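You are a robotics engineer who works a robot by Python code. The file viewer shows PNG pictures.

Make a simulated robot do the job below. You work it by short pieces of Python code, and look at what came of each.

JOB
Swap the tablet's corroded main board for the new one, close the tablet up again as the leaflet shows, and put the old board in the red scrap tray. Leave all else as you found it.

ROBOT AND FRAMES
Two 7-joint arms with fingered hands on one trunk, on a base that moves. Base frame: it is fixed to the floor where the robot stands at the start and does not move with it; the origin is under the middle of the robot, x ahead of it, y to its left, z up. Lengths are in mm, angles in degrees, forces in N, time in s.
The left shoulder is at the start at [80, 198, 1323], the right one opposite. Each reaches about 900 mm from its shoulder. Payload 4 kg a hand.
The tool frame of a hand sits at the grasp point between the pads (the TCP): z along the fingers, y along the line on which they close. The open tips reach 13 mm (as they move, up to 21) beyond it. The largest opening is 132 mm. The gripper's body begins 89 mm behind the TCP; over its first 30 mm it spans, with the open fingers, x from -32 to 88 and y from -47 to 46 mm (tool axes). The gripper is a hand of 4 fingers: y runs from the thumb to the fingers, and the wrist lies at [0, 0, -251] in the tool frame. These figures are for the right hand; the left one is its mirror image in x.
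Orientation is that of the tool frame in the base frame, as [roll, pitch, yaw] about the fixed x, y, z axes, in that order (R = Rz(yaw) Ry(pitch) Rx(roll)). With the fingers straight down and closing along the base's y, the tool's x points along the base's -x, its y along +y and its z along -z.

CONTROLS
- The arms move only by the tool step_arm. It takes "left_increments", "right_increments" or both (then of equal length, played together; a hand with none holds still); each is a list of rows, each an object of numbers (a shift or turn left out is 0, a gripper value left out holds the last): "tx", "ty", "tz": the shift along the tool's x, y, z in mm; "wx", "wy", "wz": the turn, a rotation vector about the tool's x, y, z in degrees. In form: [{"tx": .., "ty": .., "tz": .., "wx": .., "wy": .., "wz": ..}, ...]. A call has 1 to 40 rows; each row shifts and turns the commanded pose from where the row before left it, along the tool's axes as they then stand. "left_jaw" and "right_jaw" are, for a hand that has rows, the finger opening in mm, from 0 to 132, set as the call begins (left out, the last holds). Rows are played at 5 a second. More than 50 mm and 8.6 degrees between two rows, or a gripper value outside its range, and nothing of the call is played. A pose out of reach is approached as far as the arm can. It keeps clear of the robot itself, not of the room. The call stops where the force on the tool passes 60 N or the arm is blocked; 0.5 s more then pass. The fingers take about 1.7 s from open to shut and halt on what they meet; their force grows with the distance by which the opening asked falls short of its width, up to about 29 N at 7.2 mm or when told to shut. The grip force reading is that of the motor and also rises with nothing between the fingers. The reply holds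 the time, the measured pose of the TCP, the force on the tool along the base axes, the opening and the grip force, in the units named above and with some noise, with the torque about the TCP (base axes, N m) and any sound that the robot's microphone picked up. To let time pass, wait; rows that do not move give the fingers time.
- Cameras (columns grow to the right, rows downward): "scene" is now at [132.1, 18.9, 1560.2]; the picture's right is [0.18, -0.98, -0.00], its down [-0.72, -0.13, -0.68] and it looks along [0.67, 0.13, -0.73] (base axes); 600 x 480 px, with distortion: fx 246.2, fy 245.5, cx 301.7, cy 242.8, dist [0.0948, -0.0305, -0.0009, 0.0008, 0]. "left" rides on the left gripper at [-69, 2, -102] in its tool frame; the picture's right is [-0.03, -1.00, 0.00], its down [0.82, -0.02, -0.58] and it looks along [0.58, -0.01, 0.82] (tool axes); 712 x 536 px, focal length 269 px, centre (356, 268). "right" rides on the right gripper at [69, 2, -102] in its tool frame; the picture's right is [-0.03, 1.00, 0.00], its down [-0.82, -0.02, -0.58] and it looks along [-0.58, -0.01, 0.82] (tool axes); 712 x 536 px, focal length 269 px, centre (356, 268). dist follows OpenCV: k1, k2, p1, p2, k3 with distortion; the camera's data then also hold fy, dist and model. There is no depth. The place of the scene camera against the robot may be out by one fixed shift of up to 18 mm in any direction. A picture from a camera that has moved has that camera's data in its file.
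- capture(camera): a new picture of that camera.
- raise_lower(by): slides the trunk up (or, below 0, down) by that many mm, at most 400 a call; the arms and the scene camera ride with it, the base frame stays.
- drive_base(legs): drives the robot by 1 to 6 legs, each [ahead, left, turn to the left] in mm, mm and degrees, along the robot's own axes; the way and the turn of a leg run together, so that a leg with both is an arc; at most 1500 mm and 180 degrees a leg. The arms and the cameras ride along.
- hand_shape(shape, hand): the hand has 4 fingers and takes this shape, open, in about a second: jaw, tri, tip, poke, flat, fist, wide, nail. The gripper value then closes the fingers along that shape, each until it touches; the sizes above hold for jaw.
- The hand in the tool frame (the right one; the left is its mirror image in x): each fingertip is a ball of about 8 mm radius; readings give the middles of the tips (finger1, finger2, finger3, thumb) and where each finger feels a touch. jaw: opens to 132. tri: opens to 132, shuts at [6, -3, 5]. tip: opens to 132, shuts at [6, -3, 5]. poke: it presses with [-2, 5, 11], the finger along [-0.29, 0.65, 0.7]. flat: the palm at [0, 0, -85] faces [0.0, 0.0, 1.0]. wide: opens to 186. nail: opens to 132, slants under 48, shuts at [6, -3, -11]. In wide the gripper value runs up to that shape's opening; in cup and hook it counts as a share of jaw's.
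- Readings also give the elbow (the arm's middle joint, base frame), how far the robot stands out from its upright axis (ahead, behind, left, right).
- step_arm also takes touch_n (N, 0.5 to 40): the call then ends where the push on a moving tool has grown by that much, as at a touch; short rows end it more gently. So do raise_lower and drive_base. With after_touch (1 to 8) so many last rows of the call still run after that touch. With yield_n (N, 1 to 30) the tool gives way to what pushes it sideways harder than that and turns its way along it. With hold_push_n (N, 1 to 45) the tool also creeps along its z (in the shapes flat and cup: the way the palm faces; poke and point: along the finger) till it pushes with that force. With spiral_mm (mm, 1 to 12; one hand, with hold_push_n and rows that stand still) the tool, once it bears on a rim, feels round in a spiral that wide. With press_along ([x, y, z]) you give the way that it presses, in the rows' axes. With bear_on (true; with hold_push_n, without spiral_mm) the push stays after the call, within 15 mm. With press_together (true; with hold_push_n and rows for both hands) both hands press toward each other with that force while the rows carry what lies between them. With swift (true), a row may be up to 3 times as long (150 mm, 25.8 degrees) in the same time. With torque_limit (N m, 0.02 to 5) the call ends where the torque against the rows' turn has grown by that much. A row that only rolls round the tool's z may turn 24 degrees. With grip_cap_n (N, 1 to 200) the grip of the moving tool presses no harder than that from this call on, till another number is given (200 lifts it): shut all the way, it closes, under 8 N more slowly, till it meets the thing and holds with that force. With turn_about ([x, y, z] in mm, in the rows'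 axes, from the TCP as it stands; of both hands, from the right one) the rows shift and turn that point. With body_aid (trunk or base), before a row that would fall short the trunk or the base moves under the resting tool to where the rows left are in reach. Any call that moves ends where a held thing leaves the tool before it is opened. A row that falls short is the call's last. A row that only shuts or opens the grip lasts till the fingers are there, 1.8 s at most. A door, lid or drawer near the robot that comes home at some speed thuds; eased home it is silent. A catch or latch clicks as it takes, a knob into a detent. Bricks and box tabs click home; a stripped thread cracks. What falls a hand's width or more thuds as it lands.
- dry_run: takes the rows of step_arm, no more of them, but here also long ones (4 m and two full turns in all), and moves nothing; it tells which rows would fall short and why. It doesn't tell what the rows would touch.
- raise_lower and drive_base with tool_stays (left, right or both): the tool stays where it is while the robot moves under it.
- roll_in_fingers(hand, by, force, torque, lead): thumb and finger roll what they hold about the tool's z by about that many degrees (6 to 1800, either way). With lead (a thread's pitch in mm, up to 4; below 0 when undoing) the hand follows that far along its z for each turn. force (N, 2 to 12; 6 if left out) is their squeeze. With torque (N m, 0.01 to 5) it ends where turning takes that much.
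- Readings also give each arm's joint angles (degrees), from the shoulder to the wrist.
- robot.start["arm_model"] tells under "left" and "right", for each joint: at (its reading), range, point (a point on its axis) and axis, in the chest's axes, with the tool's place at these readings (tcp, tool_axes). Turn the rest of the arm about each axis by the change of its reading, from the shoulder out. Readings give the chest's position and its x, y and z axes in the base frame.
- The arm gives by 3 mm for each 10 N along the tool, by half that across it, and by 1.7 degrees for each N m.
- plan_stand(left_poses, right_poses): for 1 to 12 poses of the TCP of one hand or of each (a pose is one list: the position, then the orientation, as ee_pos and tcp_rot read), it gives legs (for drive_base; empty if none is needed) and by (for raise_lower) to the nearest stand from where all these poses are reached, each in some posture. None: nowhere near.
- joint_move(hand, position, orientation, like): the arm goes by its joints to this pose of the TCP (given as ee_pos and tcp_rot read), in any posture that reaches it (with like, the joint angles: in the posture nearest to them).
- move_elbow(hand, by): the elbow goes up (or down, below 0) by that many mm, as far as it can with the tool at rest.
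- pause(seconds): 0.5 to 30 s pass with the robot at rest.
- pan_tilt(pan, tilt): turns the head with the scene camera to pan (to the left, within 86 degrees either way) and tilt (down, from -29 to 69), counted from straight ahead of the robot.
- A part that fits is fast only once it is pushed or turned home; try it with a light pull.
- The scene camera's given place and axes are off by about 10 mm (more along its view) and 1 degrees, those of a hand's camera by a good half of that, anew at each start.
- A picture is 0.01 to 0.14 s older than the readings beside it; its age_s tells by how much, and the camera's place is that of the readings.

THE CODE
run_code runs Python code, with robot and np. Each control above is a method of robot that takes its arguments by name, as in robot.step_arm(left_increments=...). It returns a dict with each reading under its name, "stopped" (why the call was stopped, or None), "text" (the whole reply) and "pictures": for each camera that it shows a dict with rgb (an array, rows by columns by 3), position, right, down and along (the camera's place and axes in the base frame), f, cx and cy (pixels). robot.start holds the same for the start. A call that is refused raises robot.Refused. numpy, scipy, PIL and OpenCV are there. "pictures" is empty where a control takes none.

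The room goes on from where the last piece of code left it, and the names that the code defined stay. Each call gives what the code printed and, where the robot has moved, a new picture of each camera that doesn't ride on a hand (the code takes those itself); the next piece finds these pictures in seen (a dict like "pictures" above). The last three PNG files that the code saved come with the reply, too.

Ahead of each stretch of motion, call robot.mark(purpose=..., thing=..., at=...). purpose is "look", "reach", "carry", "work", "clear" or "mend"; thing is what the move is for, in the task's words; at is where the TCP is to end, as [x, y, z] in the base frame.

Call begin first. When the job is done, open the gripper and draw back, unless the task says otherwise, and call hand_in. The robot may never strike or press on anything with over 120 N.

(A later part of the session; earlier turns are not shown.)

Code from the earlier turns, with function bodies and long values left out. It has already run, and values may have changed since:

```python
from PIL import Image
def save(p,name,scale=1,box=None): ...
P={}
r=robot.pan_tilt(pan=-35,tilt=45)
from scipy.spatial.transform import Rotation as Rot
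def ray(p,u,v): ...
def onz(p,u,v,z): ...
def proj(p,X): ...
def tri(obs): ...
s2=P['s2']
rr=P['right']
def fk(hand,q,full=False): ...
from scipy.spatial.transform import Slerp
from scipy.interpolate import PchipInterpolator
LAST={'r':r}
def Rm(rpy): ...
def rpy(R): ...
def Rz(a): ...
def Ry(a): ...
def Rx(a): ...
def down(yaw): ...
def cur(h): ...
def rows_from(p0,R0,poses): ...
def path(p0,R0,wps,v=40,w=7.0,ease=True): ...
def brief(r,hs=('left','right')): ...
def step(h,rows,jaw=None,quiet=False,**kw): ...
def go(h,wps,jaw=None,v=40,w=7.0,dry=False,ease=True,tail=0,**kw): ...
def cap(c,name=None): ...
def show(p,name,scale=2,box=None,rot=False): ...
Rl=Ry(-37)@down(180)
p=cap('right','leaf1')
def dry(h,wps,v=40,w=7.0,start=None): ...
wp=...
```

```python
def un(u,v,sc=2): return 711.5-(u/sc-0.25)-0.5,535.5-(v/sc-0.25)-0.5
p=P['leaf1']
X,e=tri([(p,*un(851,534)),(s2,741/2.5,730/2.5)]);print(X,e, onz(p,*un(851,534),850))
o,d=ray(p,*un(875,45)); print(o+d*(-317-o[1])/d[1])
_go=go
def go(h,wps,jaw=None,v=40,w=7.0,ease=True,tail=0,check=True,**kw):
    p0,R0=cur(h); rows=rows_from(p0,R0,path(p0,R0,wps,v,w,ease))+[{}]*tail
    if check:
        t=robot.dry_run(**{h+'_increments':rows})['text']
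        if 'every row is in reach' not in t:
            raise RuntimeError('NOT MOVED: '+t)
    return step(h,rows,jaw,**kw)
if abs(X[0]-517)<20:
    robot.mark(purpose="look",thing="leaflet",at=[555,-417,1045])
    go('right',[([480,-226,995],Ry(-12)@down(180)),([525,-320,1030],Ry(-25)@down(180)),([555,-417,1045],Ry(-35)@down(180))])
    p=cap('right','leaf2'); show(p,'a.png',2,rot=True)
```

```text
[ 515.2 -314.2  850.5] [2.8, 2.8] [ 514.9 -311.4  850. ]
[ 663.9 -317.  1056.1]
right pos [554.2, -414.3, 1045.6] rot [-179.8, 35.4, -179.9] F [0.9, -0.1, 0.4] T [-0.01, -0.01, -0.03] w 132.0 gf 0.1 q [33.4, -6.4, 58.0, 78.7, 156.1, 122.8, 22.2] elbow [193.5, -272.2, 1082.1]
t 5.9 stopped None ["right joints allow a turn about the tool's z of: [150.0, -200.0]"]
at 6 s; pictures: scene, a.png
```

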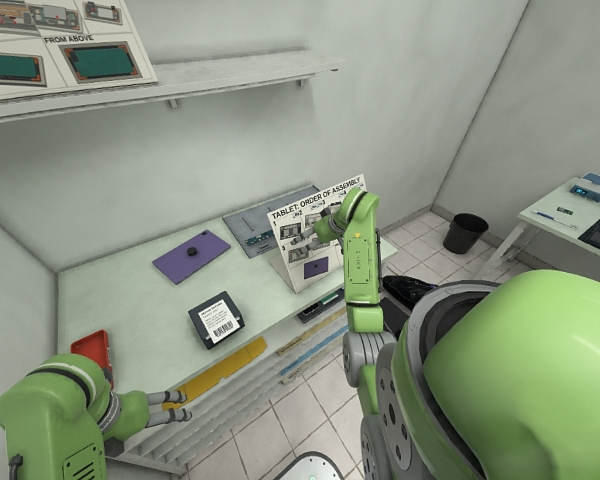

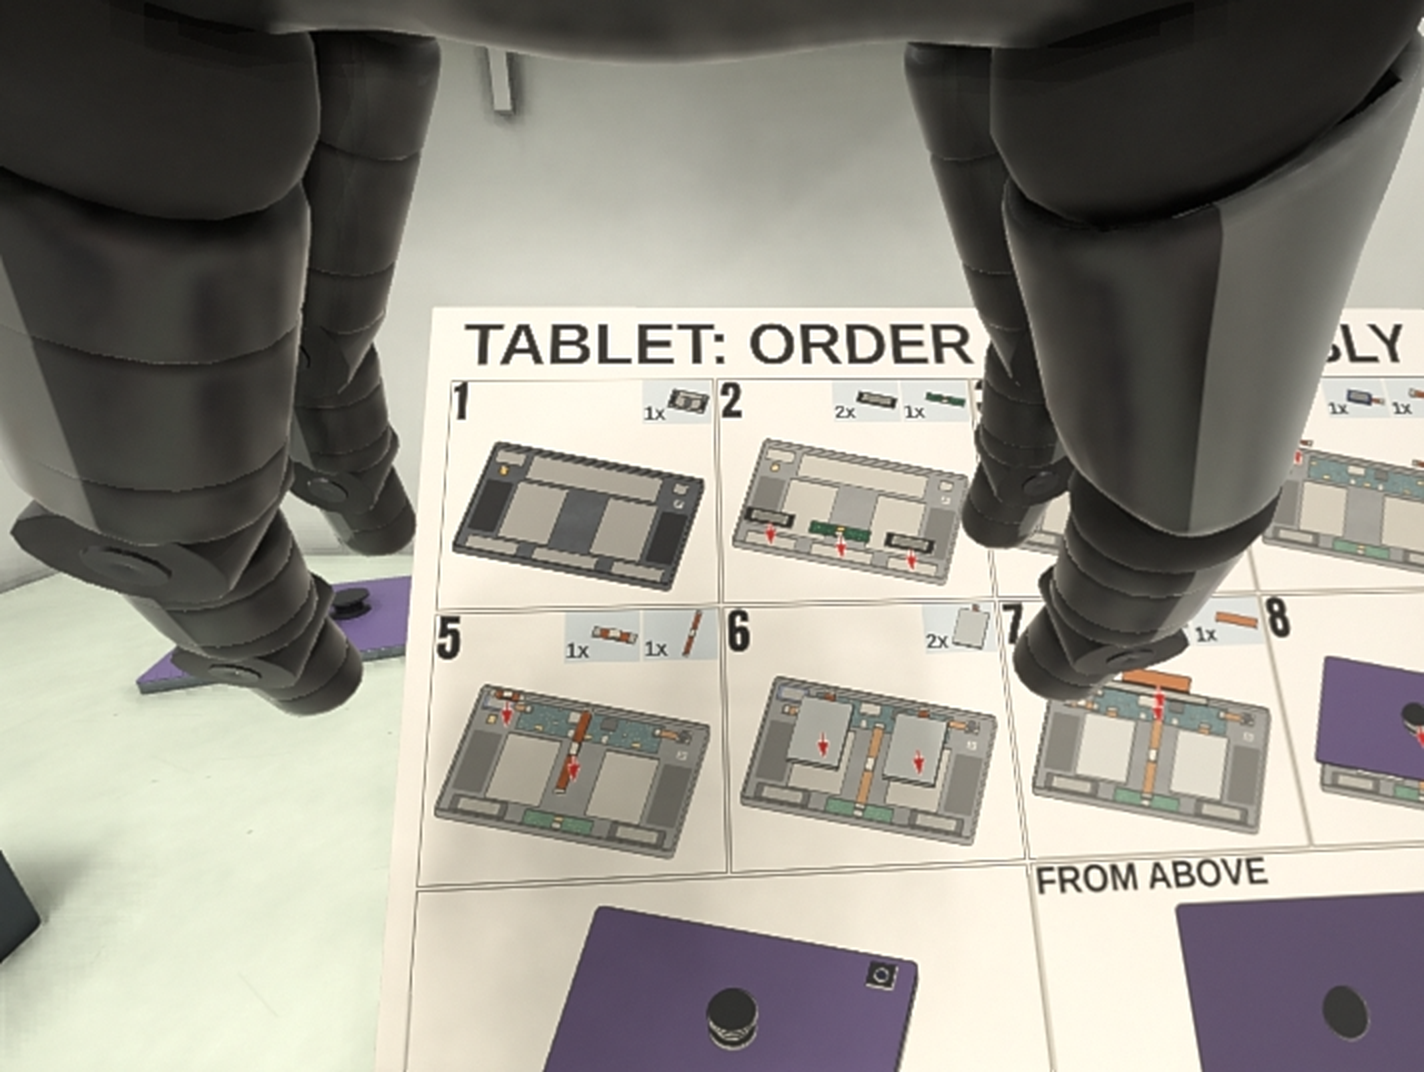

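```python
def avg(c,n=6,name=None):
    ps=[robot.capture(camera=c)['pictures'][c] for _ in range(n)]
    p=dict(ps[-1]); p['rgb']=np.clip(np.mean([q['rgb'].astype(float) for q in ps],0)+0.5,0,255).astype(np.uint8)
    for k in ('position','right','down','along'): p[k]=np.mean([np.array(q[k],float) for q in ps],0)
    if name: P[name]=p
    return p
p=avg('right',6,'leaf2'); show(p,'a.png',5,(190,90,510,360),rot=True)
robot.mark(purpose="look",thing="leaflet",at=[585,-600,1020])
go('right',[([585,-600,1020],Ry(-28)@down(180))])
p=avg('right',6,'leaf3'); show(p,'b.png',4.5,(170,60,550,400),rot=True)
```

```text
right pos [584.9, -599.9, 1016.9] rot [179.7, 27.9, 179.7] F [-0.9, -0.3, 0.0] T [-0.01, -0.04, 0.01] w 132.0 gf 0.1 q [46.2, 32.5, 36.8, 43.1, 163.1, 112.4, 11.6] elbow [258.2, -385.1, 1159.3]
t 7.8 stopped None ["right joints allow a turn about the tool's z of: [160.0, -180.0]"]
at 8 s; pictures: scene, a.png, b.png
```

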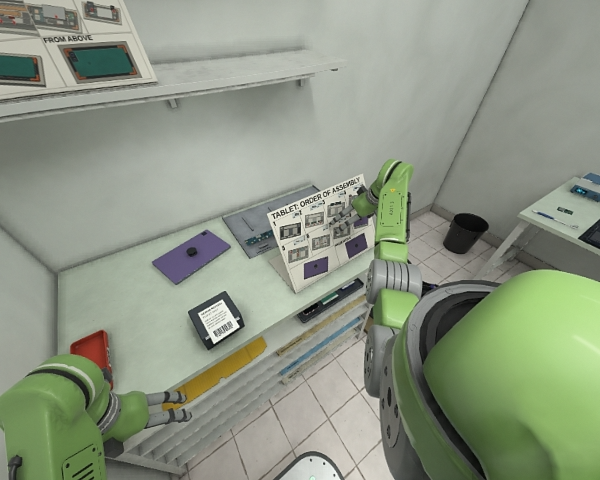

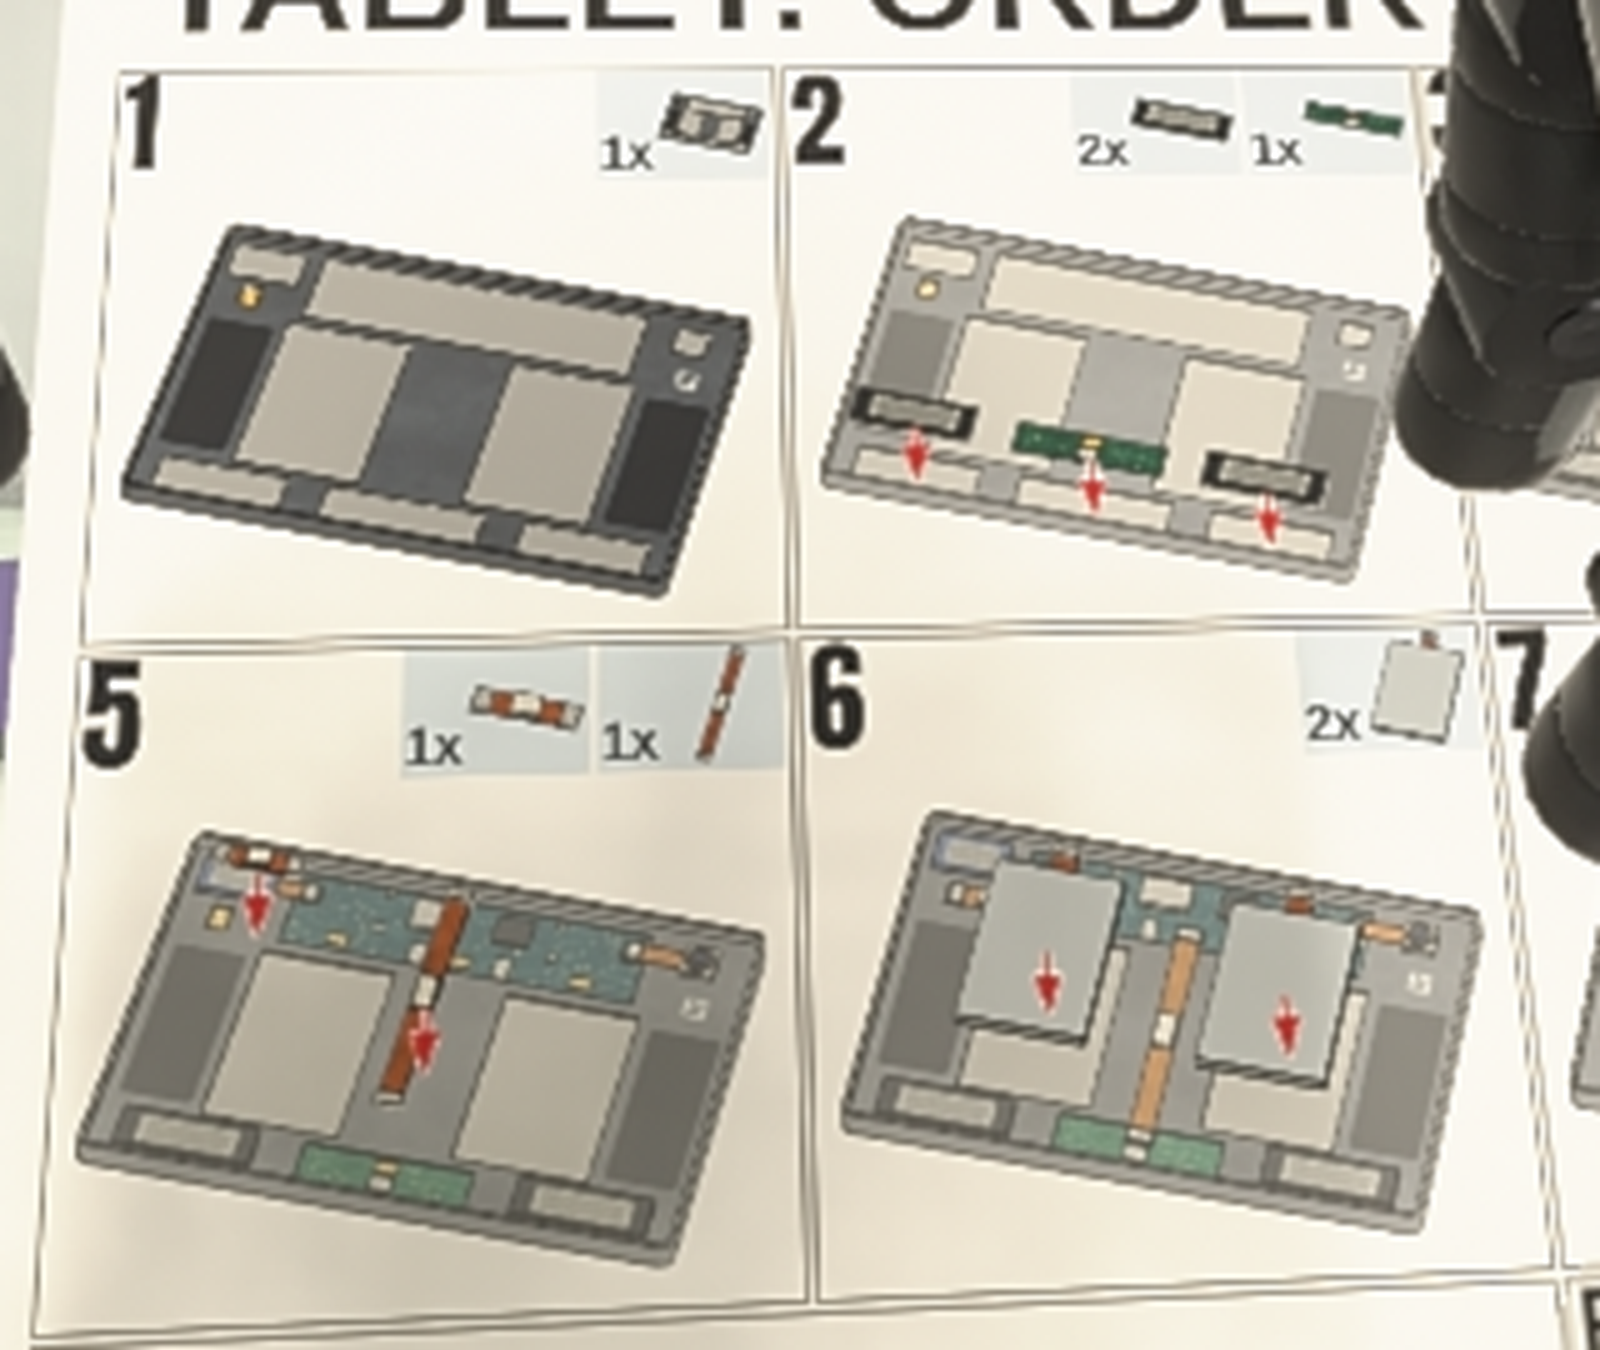

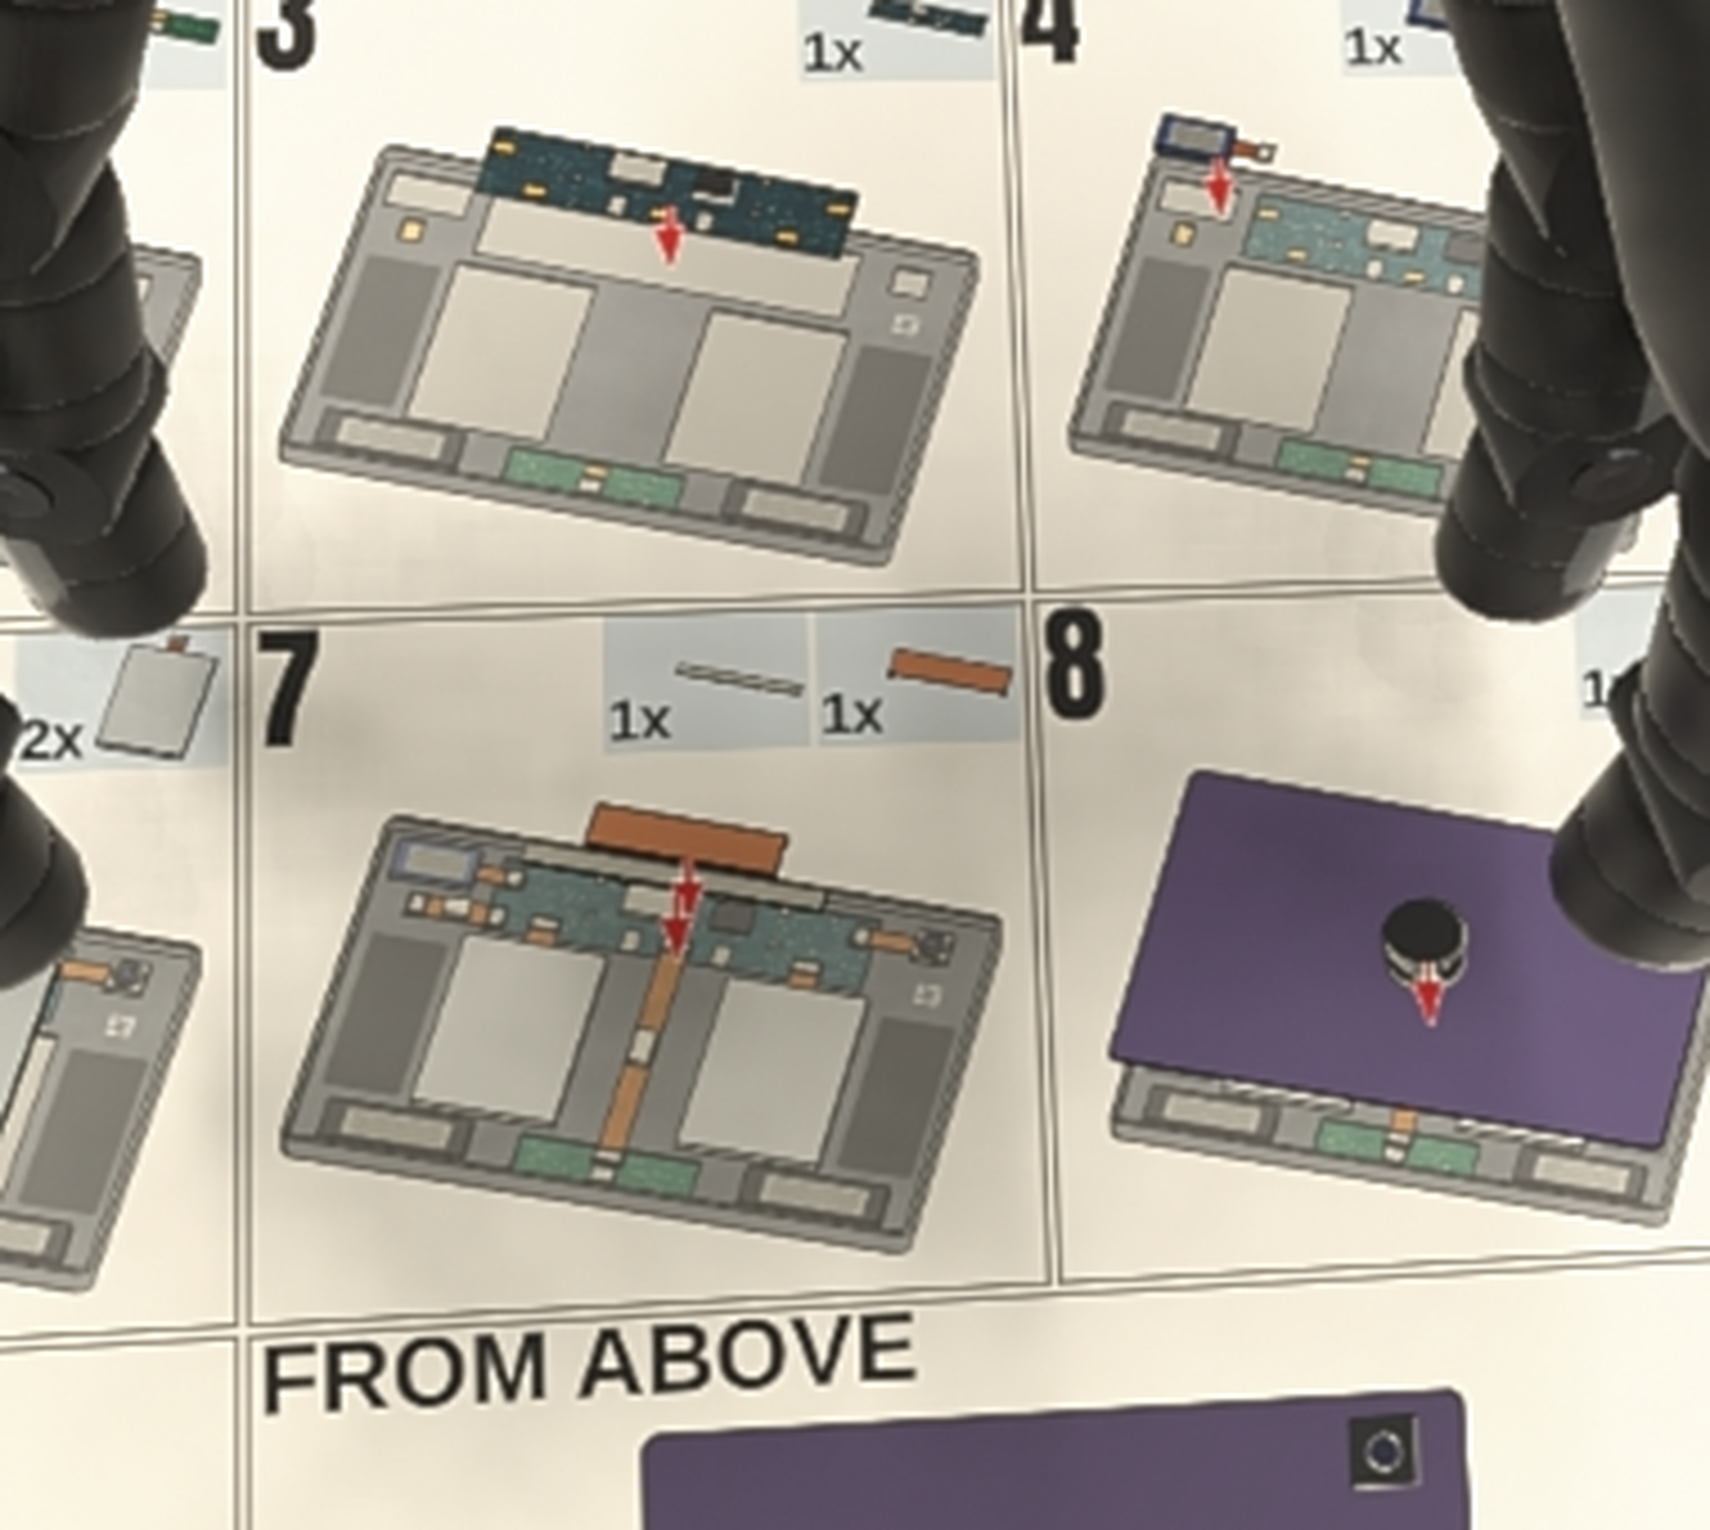

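```python
show(P['leaf3'],'a.png',2.2,rot=True)
show(P['leaf1'],'b.png',8,(260,350,500,430),rot=True)
show(P['leaf3'],'c.png',9,(300,130,490,400),rot=True)
```

```text
at 8 s; pictures: a.png, b.png
```

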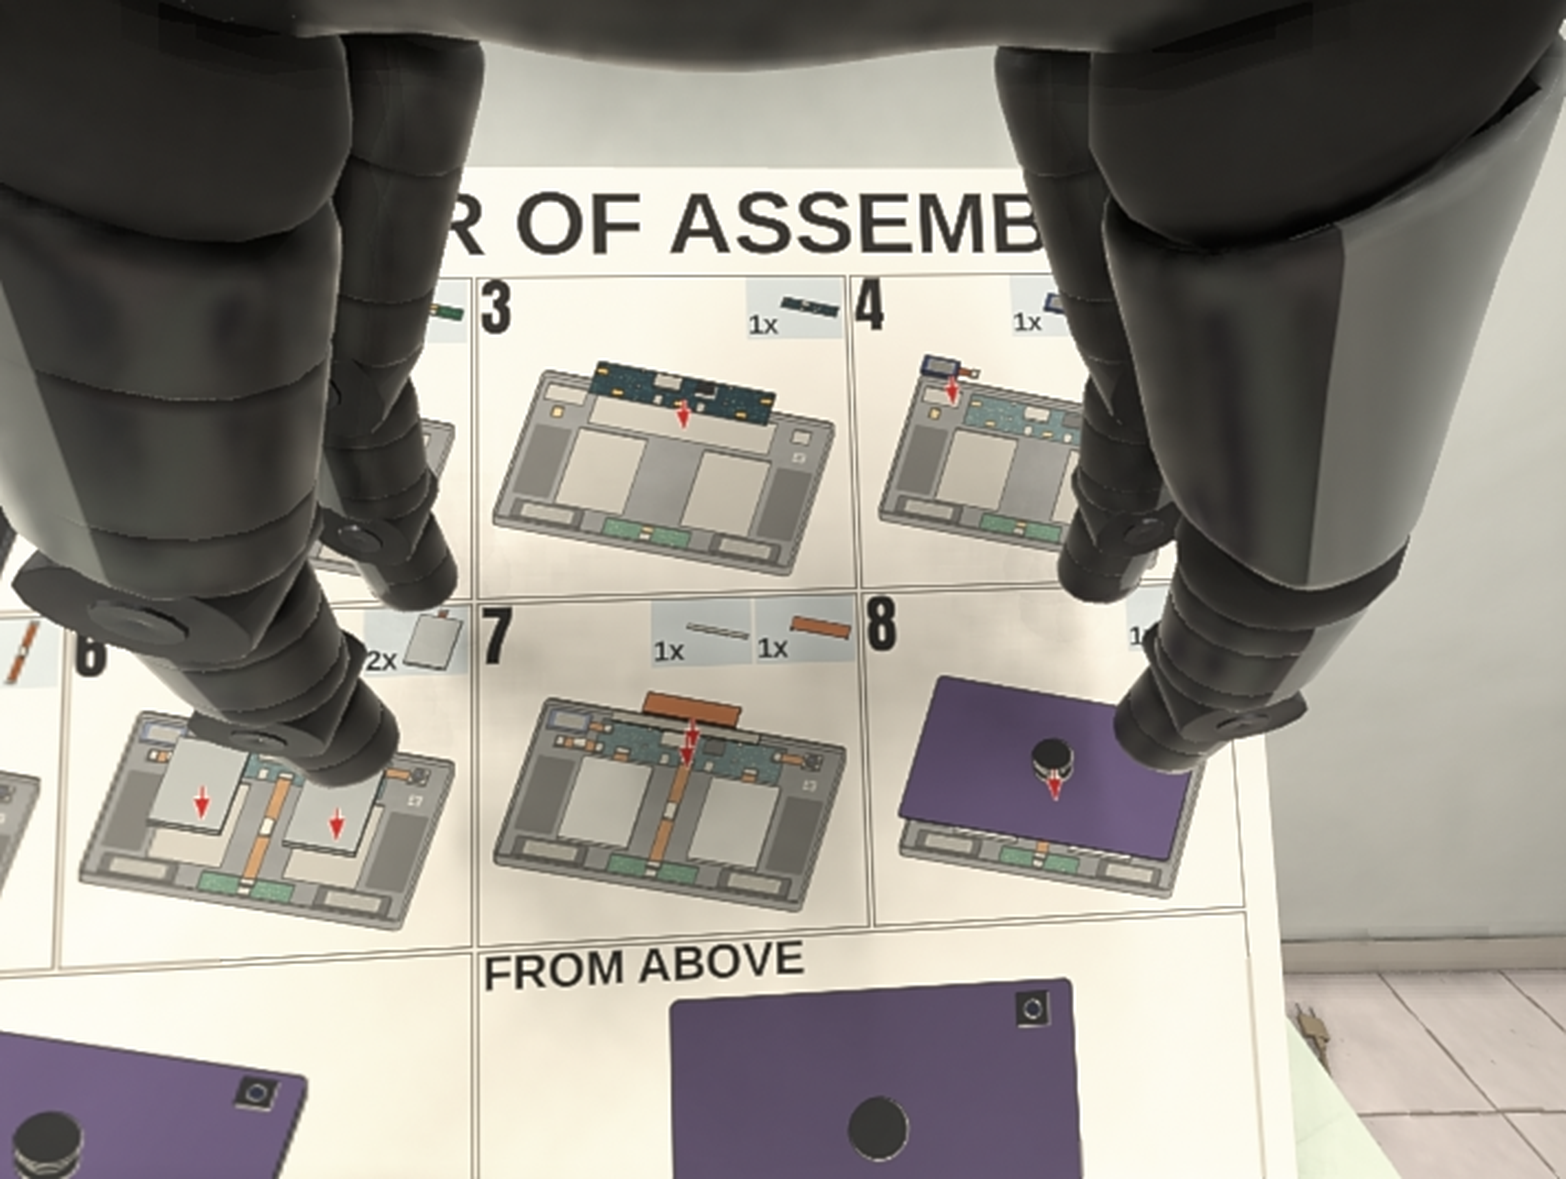

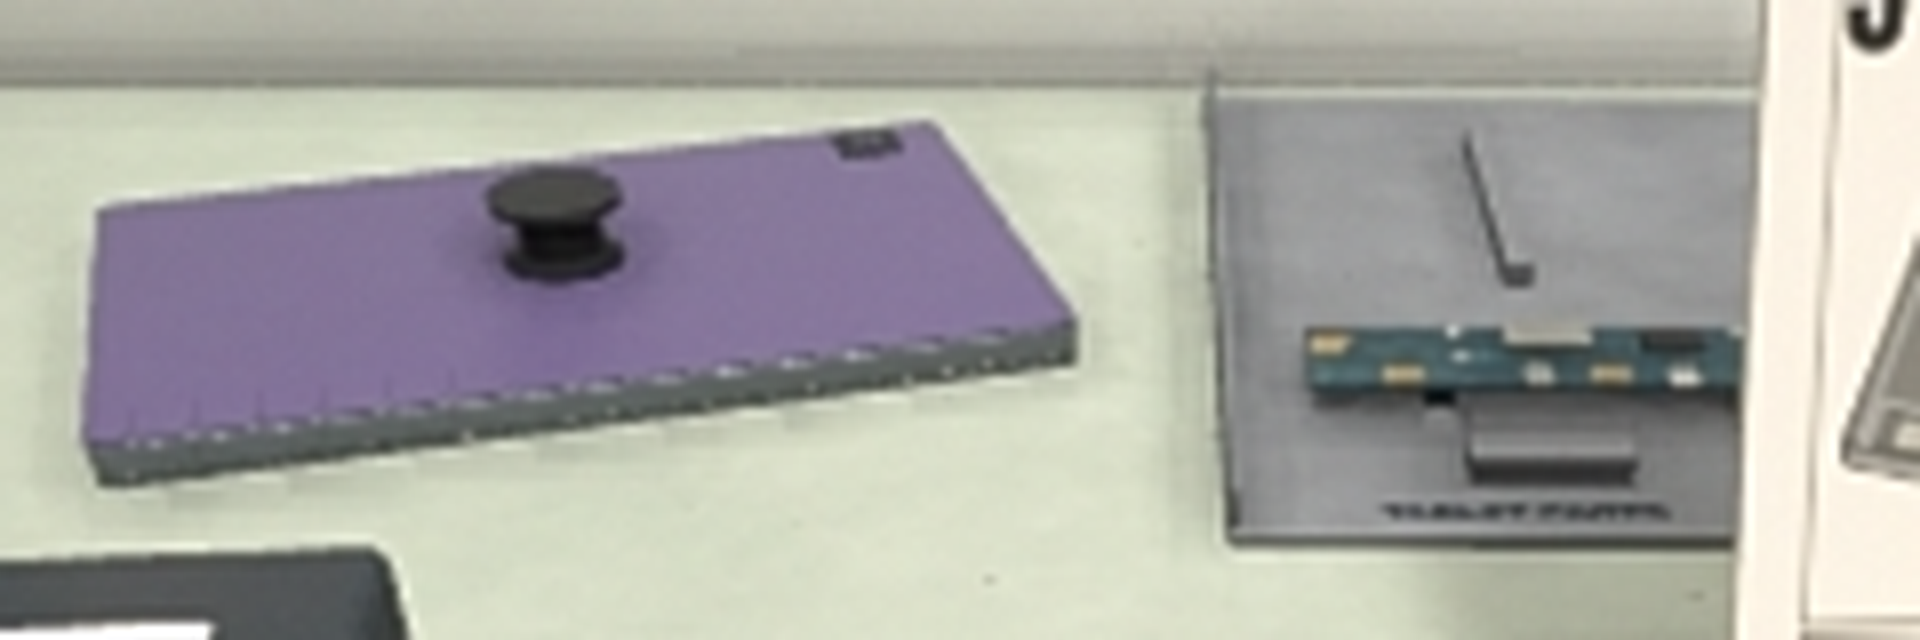

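```python
def both(wl,wr,lj=None,rj=None,v=40,w=7.5,run=True):
    pl=path(*cur('left'),wl,v,w); pr=path(*cur('right'),wr,v,w)
    a=rows_from(*cur('left'),pl); b=rows_from(*cur('right'),pr)
    n=max(len(a),len(b)); a+= [{}]*(n-len(a)); b+=[{}]*(n-len(b))
    t=robot.dry_run(left_increments=a,right_increments=b)['text']; print(n,t)
    if 'short' in t or not run: return
    kw={}
    if lj is not None: kw['left_jaw']=lj
    if rj is not None: kw['right_jaw']=rj
    r=robot.step_arm(left_increments=a,right_increments=b,**kw); LAST['r']=r; brief(r); return r
wl=[([520,95,1005],down(230)),([670,50,1020],down(287))]
wr=[([520,-450,1020],Ry(-18)@down(180)),([470,-280,1000],Ry(-5)@down(180)),([400,-200,980],down(180))]
both(wl,wr,run=False)
```

```text
16 every row is in reach
left fingertips at the last pose, as now bent (base frame): [[593.0, 47.0, 1016.0], [604.0, 12.0, 1016.0], [745.0, 55.0, 1016.0], [735.0, 90.0, 1016.0]]
right fingertips at the last pose, as now bent (base frame): [[382.0, -125.0, 975.0], [418.0, -125.0, 975.0], [418.0, -273.0, 975.0], [382.0, -273.0, 975.0]]
at 8 s; pictures: scene
```

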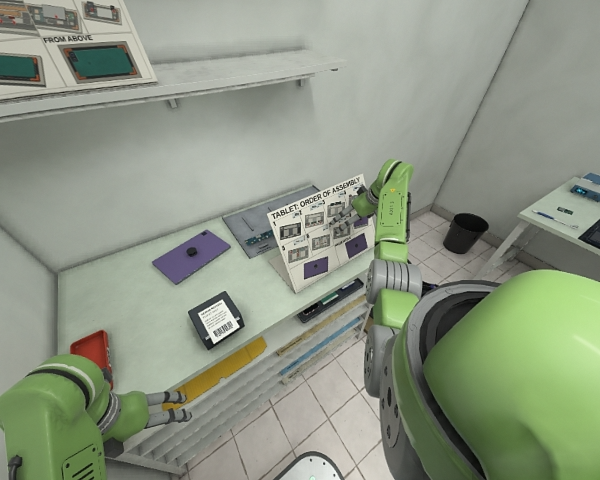

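```python
robot.mark(purpose="reach",thing="tablet's back cover",at=[670,50,1020])
r=both(wl,wr)
print(r['stands out'],r['chest position'])
p=avg('left',4,'L1'); show(p,'a.png',2)
p=cap('right','R1'); show(p,'b.png',1.5)
```

```text
16 every row is in reach
left fingertips at the last pose, as now bent (base frame): [[593.0, 47.0, 1016.0], [604.0, 12.0, 1016.0], [745.0, 55.0, 1016.0], [735.0, 90.0, 1016.0]]
right fingertips at the last pose, as now bent (base frame): [[382.0, -125.0, 975.0], [418.0, -125.0, 975.0], [418.0, -273.0, 975.0], [382.0, -273.0, 975.0]]
left pos [669.6, 51.0, 1021.1] rot [-179.6, 0.0, -73.3] F [0.0, 0.9, 0.5] T [0.0, 0.0, -0.01] w 132.0 gf 0.2 q [-14.0, 51.8, 19.4, 37.3, 127.0, 138.4, -22.2] elbow [375.4, 124.0, 1210.0]
right pos [400.0, -197.2, 979.6] rot [-179.8, 0.0, 179.9] F [-0.2, 0.1, 0.4] T [-0.03, 0.0, 0.06] w 132.0 gf 0.0 q [-0.3, -42.9, 88.4, 72.5, 106.0, 163.4, 16.6] elbow [108.5, -198.0, 1121.3]
t 12.0 stopped None ["left joints allow a turn about the tool's z of: [160.0, -200.0]", "right joints allow a turn about the tool's z of: [150.0, -190.0]"]
[757.0, 275.0, 279.0, 280.0] [3.6, 0.2, 1335.8]
at 12 s; pictures: scene, a.png, b.png
```

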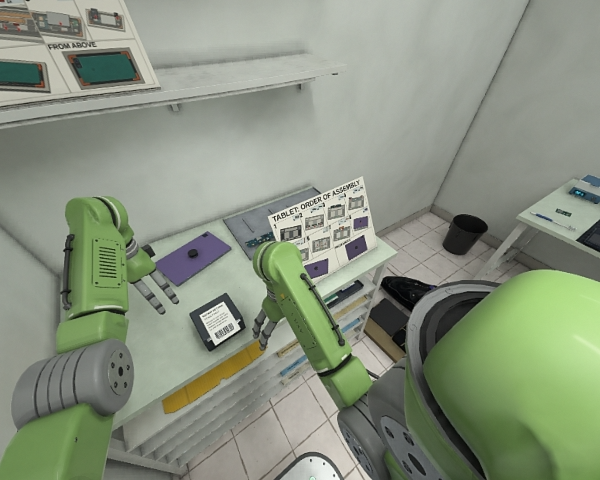

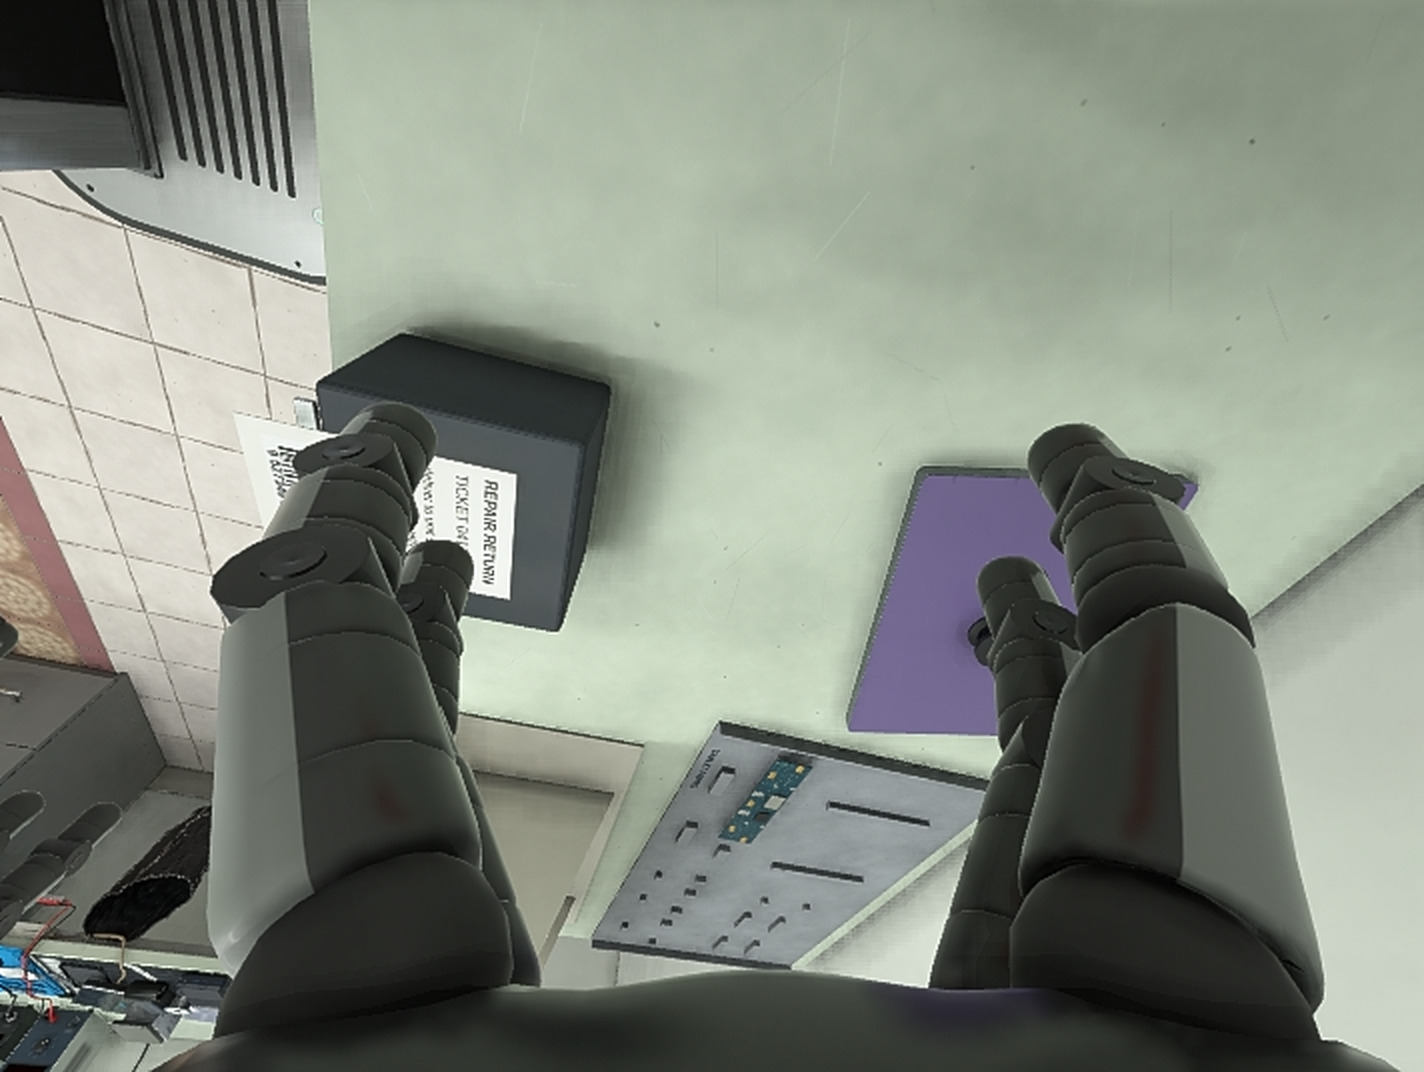

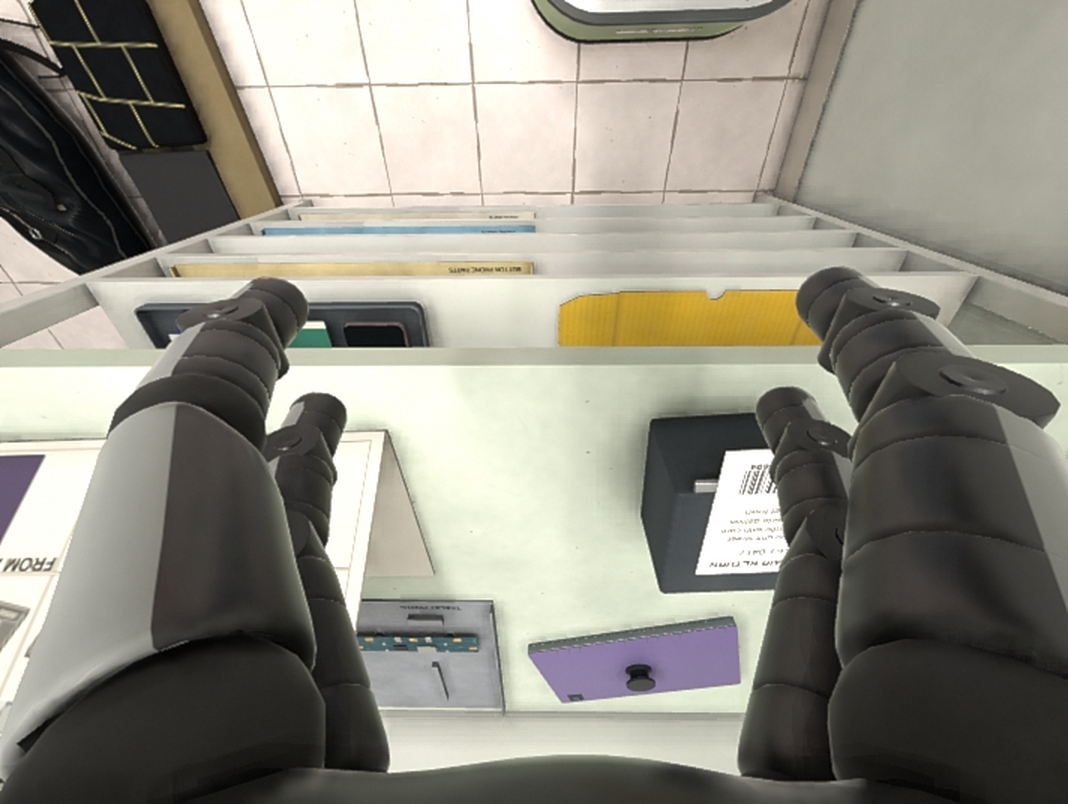

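```python
print([onz(P['R1'],650/1.5,42/1.5,z) for z in (30,80,130)], onz(P['R1'],650/1.5,24/1.5,250))
print('shelf front',[onz(P['R1'],500/1.5,204/1.5,z) for z in (60,100,150)],[onz(P['R1'],500/1.5,278/1.5,z) for z in (650,700,750)])
print(tri([(P['R1'],534/1.5,275/1.5),(P['leaf1'],*un(692,785)),(rr,501/1.5,317/1.5)]))
def leg_to(x,y,h):
    x0,y0,h0=LAST['r']['robot x, y, heading']; d=Rz(-h0)[:2,:2]@np.array([x-x0,y-y0]); th=np.radians(h-h0)
    if abs(th)>1e-4:
        V=np.array([[np.sin(th),-(1-np.cos(th))],[1-np.cos(th),np.sin(th)]])/th; d=np.linalg.solve(V,d)
    return [float(d[0]),float(d[1]),float(h-h0)]
leg=leg_to(95,-45,-62); print(leg)
robot.mark(purpose="reach",thing="tablet's back cover",at=[670,50,1020])
r=robot.drive_base(legs=[leg],tool_stays='left'); LAST['r']=r; brief(r); print(r['robot x, y, heading'],r['stands out'],r['chest position'])
```

```text
[array([216.9,  33.1,  30. ]), array([222.4,  22.3,  80. ]), array([227.8,  11.5, 130. ])] [220.2 -17.3 250. ]
shelf front [array([ 492.2, -278.8,   60. ]), array([ 485.9, -275.5,  100. ]), array([ 478. , -271.4,  150. ])] [array([ 471.2, -235.3,  650. ]), array([ 455. , -230.5,  700. ]), array([ 438.7, -225.8,  750. ])]
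(array([ 493. , -202.3,  553.8]), [6.9, 15.6, 8.8])
[109.57586301265036, 10.334601314782132, -62.1]
left pos [671.2, 34.8, 1020.1] rot [180.0, 0.0, -74.6] F [-0.1, -0.2, 0.5] T [0.0, -0.05, -0.01] w 132.0 gf 0.1 q [42.7, -20.1, 92.0, 46.3, 105.0, 164.6, -56.6] elbow [385.4, 47.3, 1159.9]
right pos [211.6, -447.4, 981.0] rot [-179.9, -0.1, 134.0] F [0.1, 1.0, -0.3] T [0.01, -0.01, -0.01] w 132.0 gf 0.0 q [-0.3, -42.6, 88.4, 72.2, 106.0, 163.4, 16.6] elbow [10.8, -242.2, 1121.4]
t 18.8 stopped None ['cut short: leg 1']
[76.8, -25.4, -45.9] [456.0, 275.0, 554.0, 279.0] [76.3, -25.6, 1335.2]
at 19 s; pictures: scene
```

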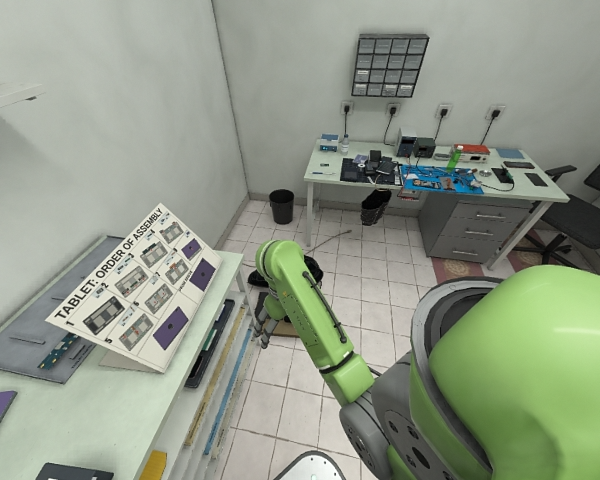

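```python
leg=leg_to(172,-38,-62); print(leg)
robot.mark(purpose="reach",thing="tablet's back cover",at=[760,-145,1020])
r=robot.drive_base(legs=[leg]); LAST['r']=r; brief(r); print(r['robot x, y, heading'],r['stands out'],r['chest position'])
r=robot.pan_tilt(pan=58,tilt=48); LAST['r']=r
p=avg('left',4,'L2'); show(p,'a.png',2)
p=avg('scene',4,'S3'); show(p,'b.png',2.5)
```

```text
[66.4298313696752, 69.78393204364298, -16.1]
left pos [761.6, -148.2, 1020.6] rot [179.9, 0.3, -90.9] F [0.9, 0.8, -0.6] T [-0.01, -0.01, -0.02] w 132.0 gf 0.0 q [42.7, -20.1, 92.1, 46.3, 105.0, 164.6, -56.6] elbow [490.6, -53.5, 1160.0]
right pos [186.4, -482.9, 980.6] rot [-179.6, -0.1, 117.9] F [0.7, -0.4, 1.5] T [-0.02, 0.01, 0.03] w 132.0 gf 0.0 q [-0.3, -42.7, 88.4, 72.2, 106.0, 163.4, 16.6] elbow [48.4, -229.0, 1120.9]
t 20.8 stopped None []
[172.5, -39.5, -61.7] [456.0, 275.0, 555.0, 279.0] [173.5, -39.4, 1336.0]
at 23 s; pictures: scene, a.png, b.png
```

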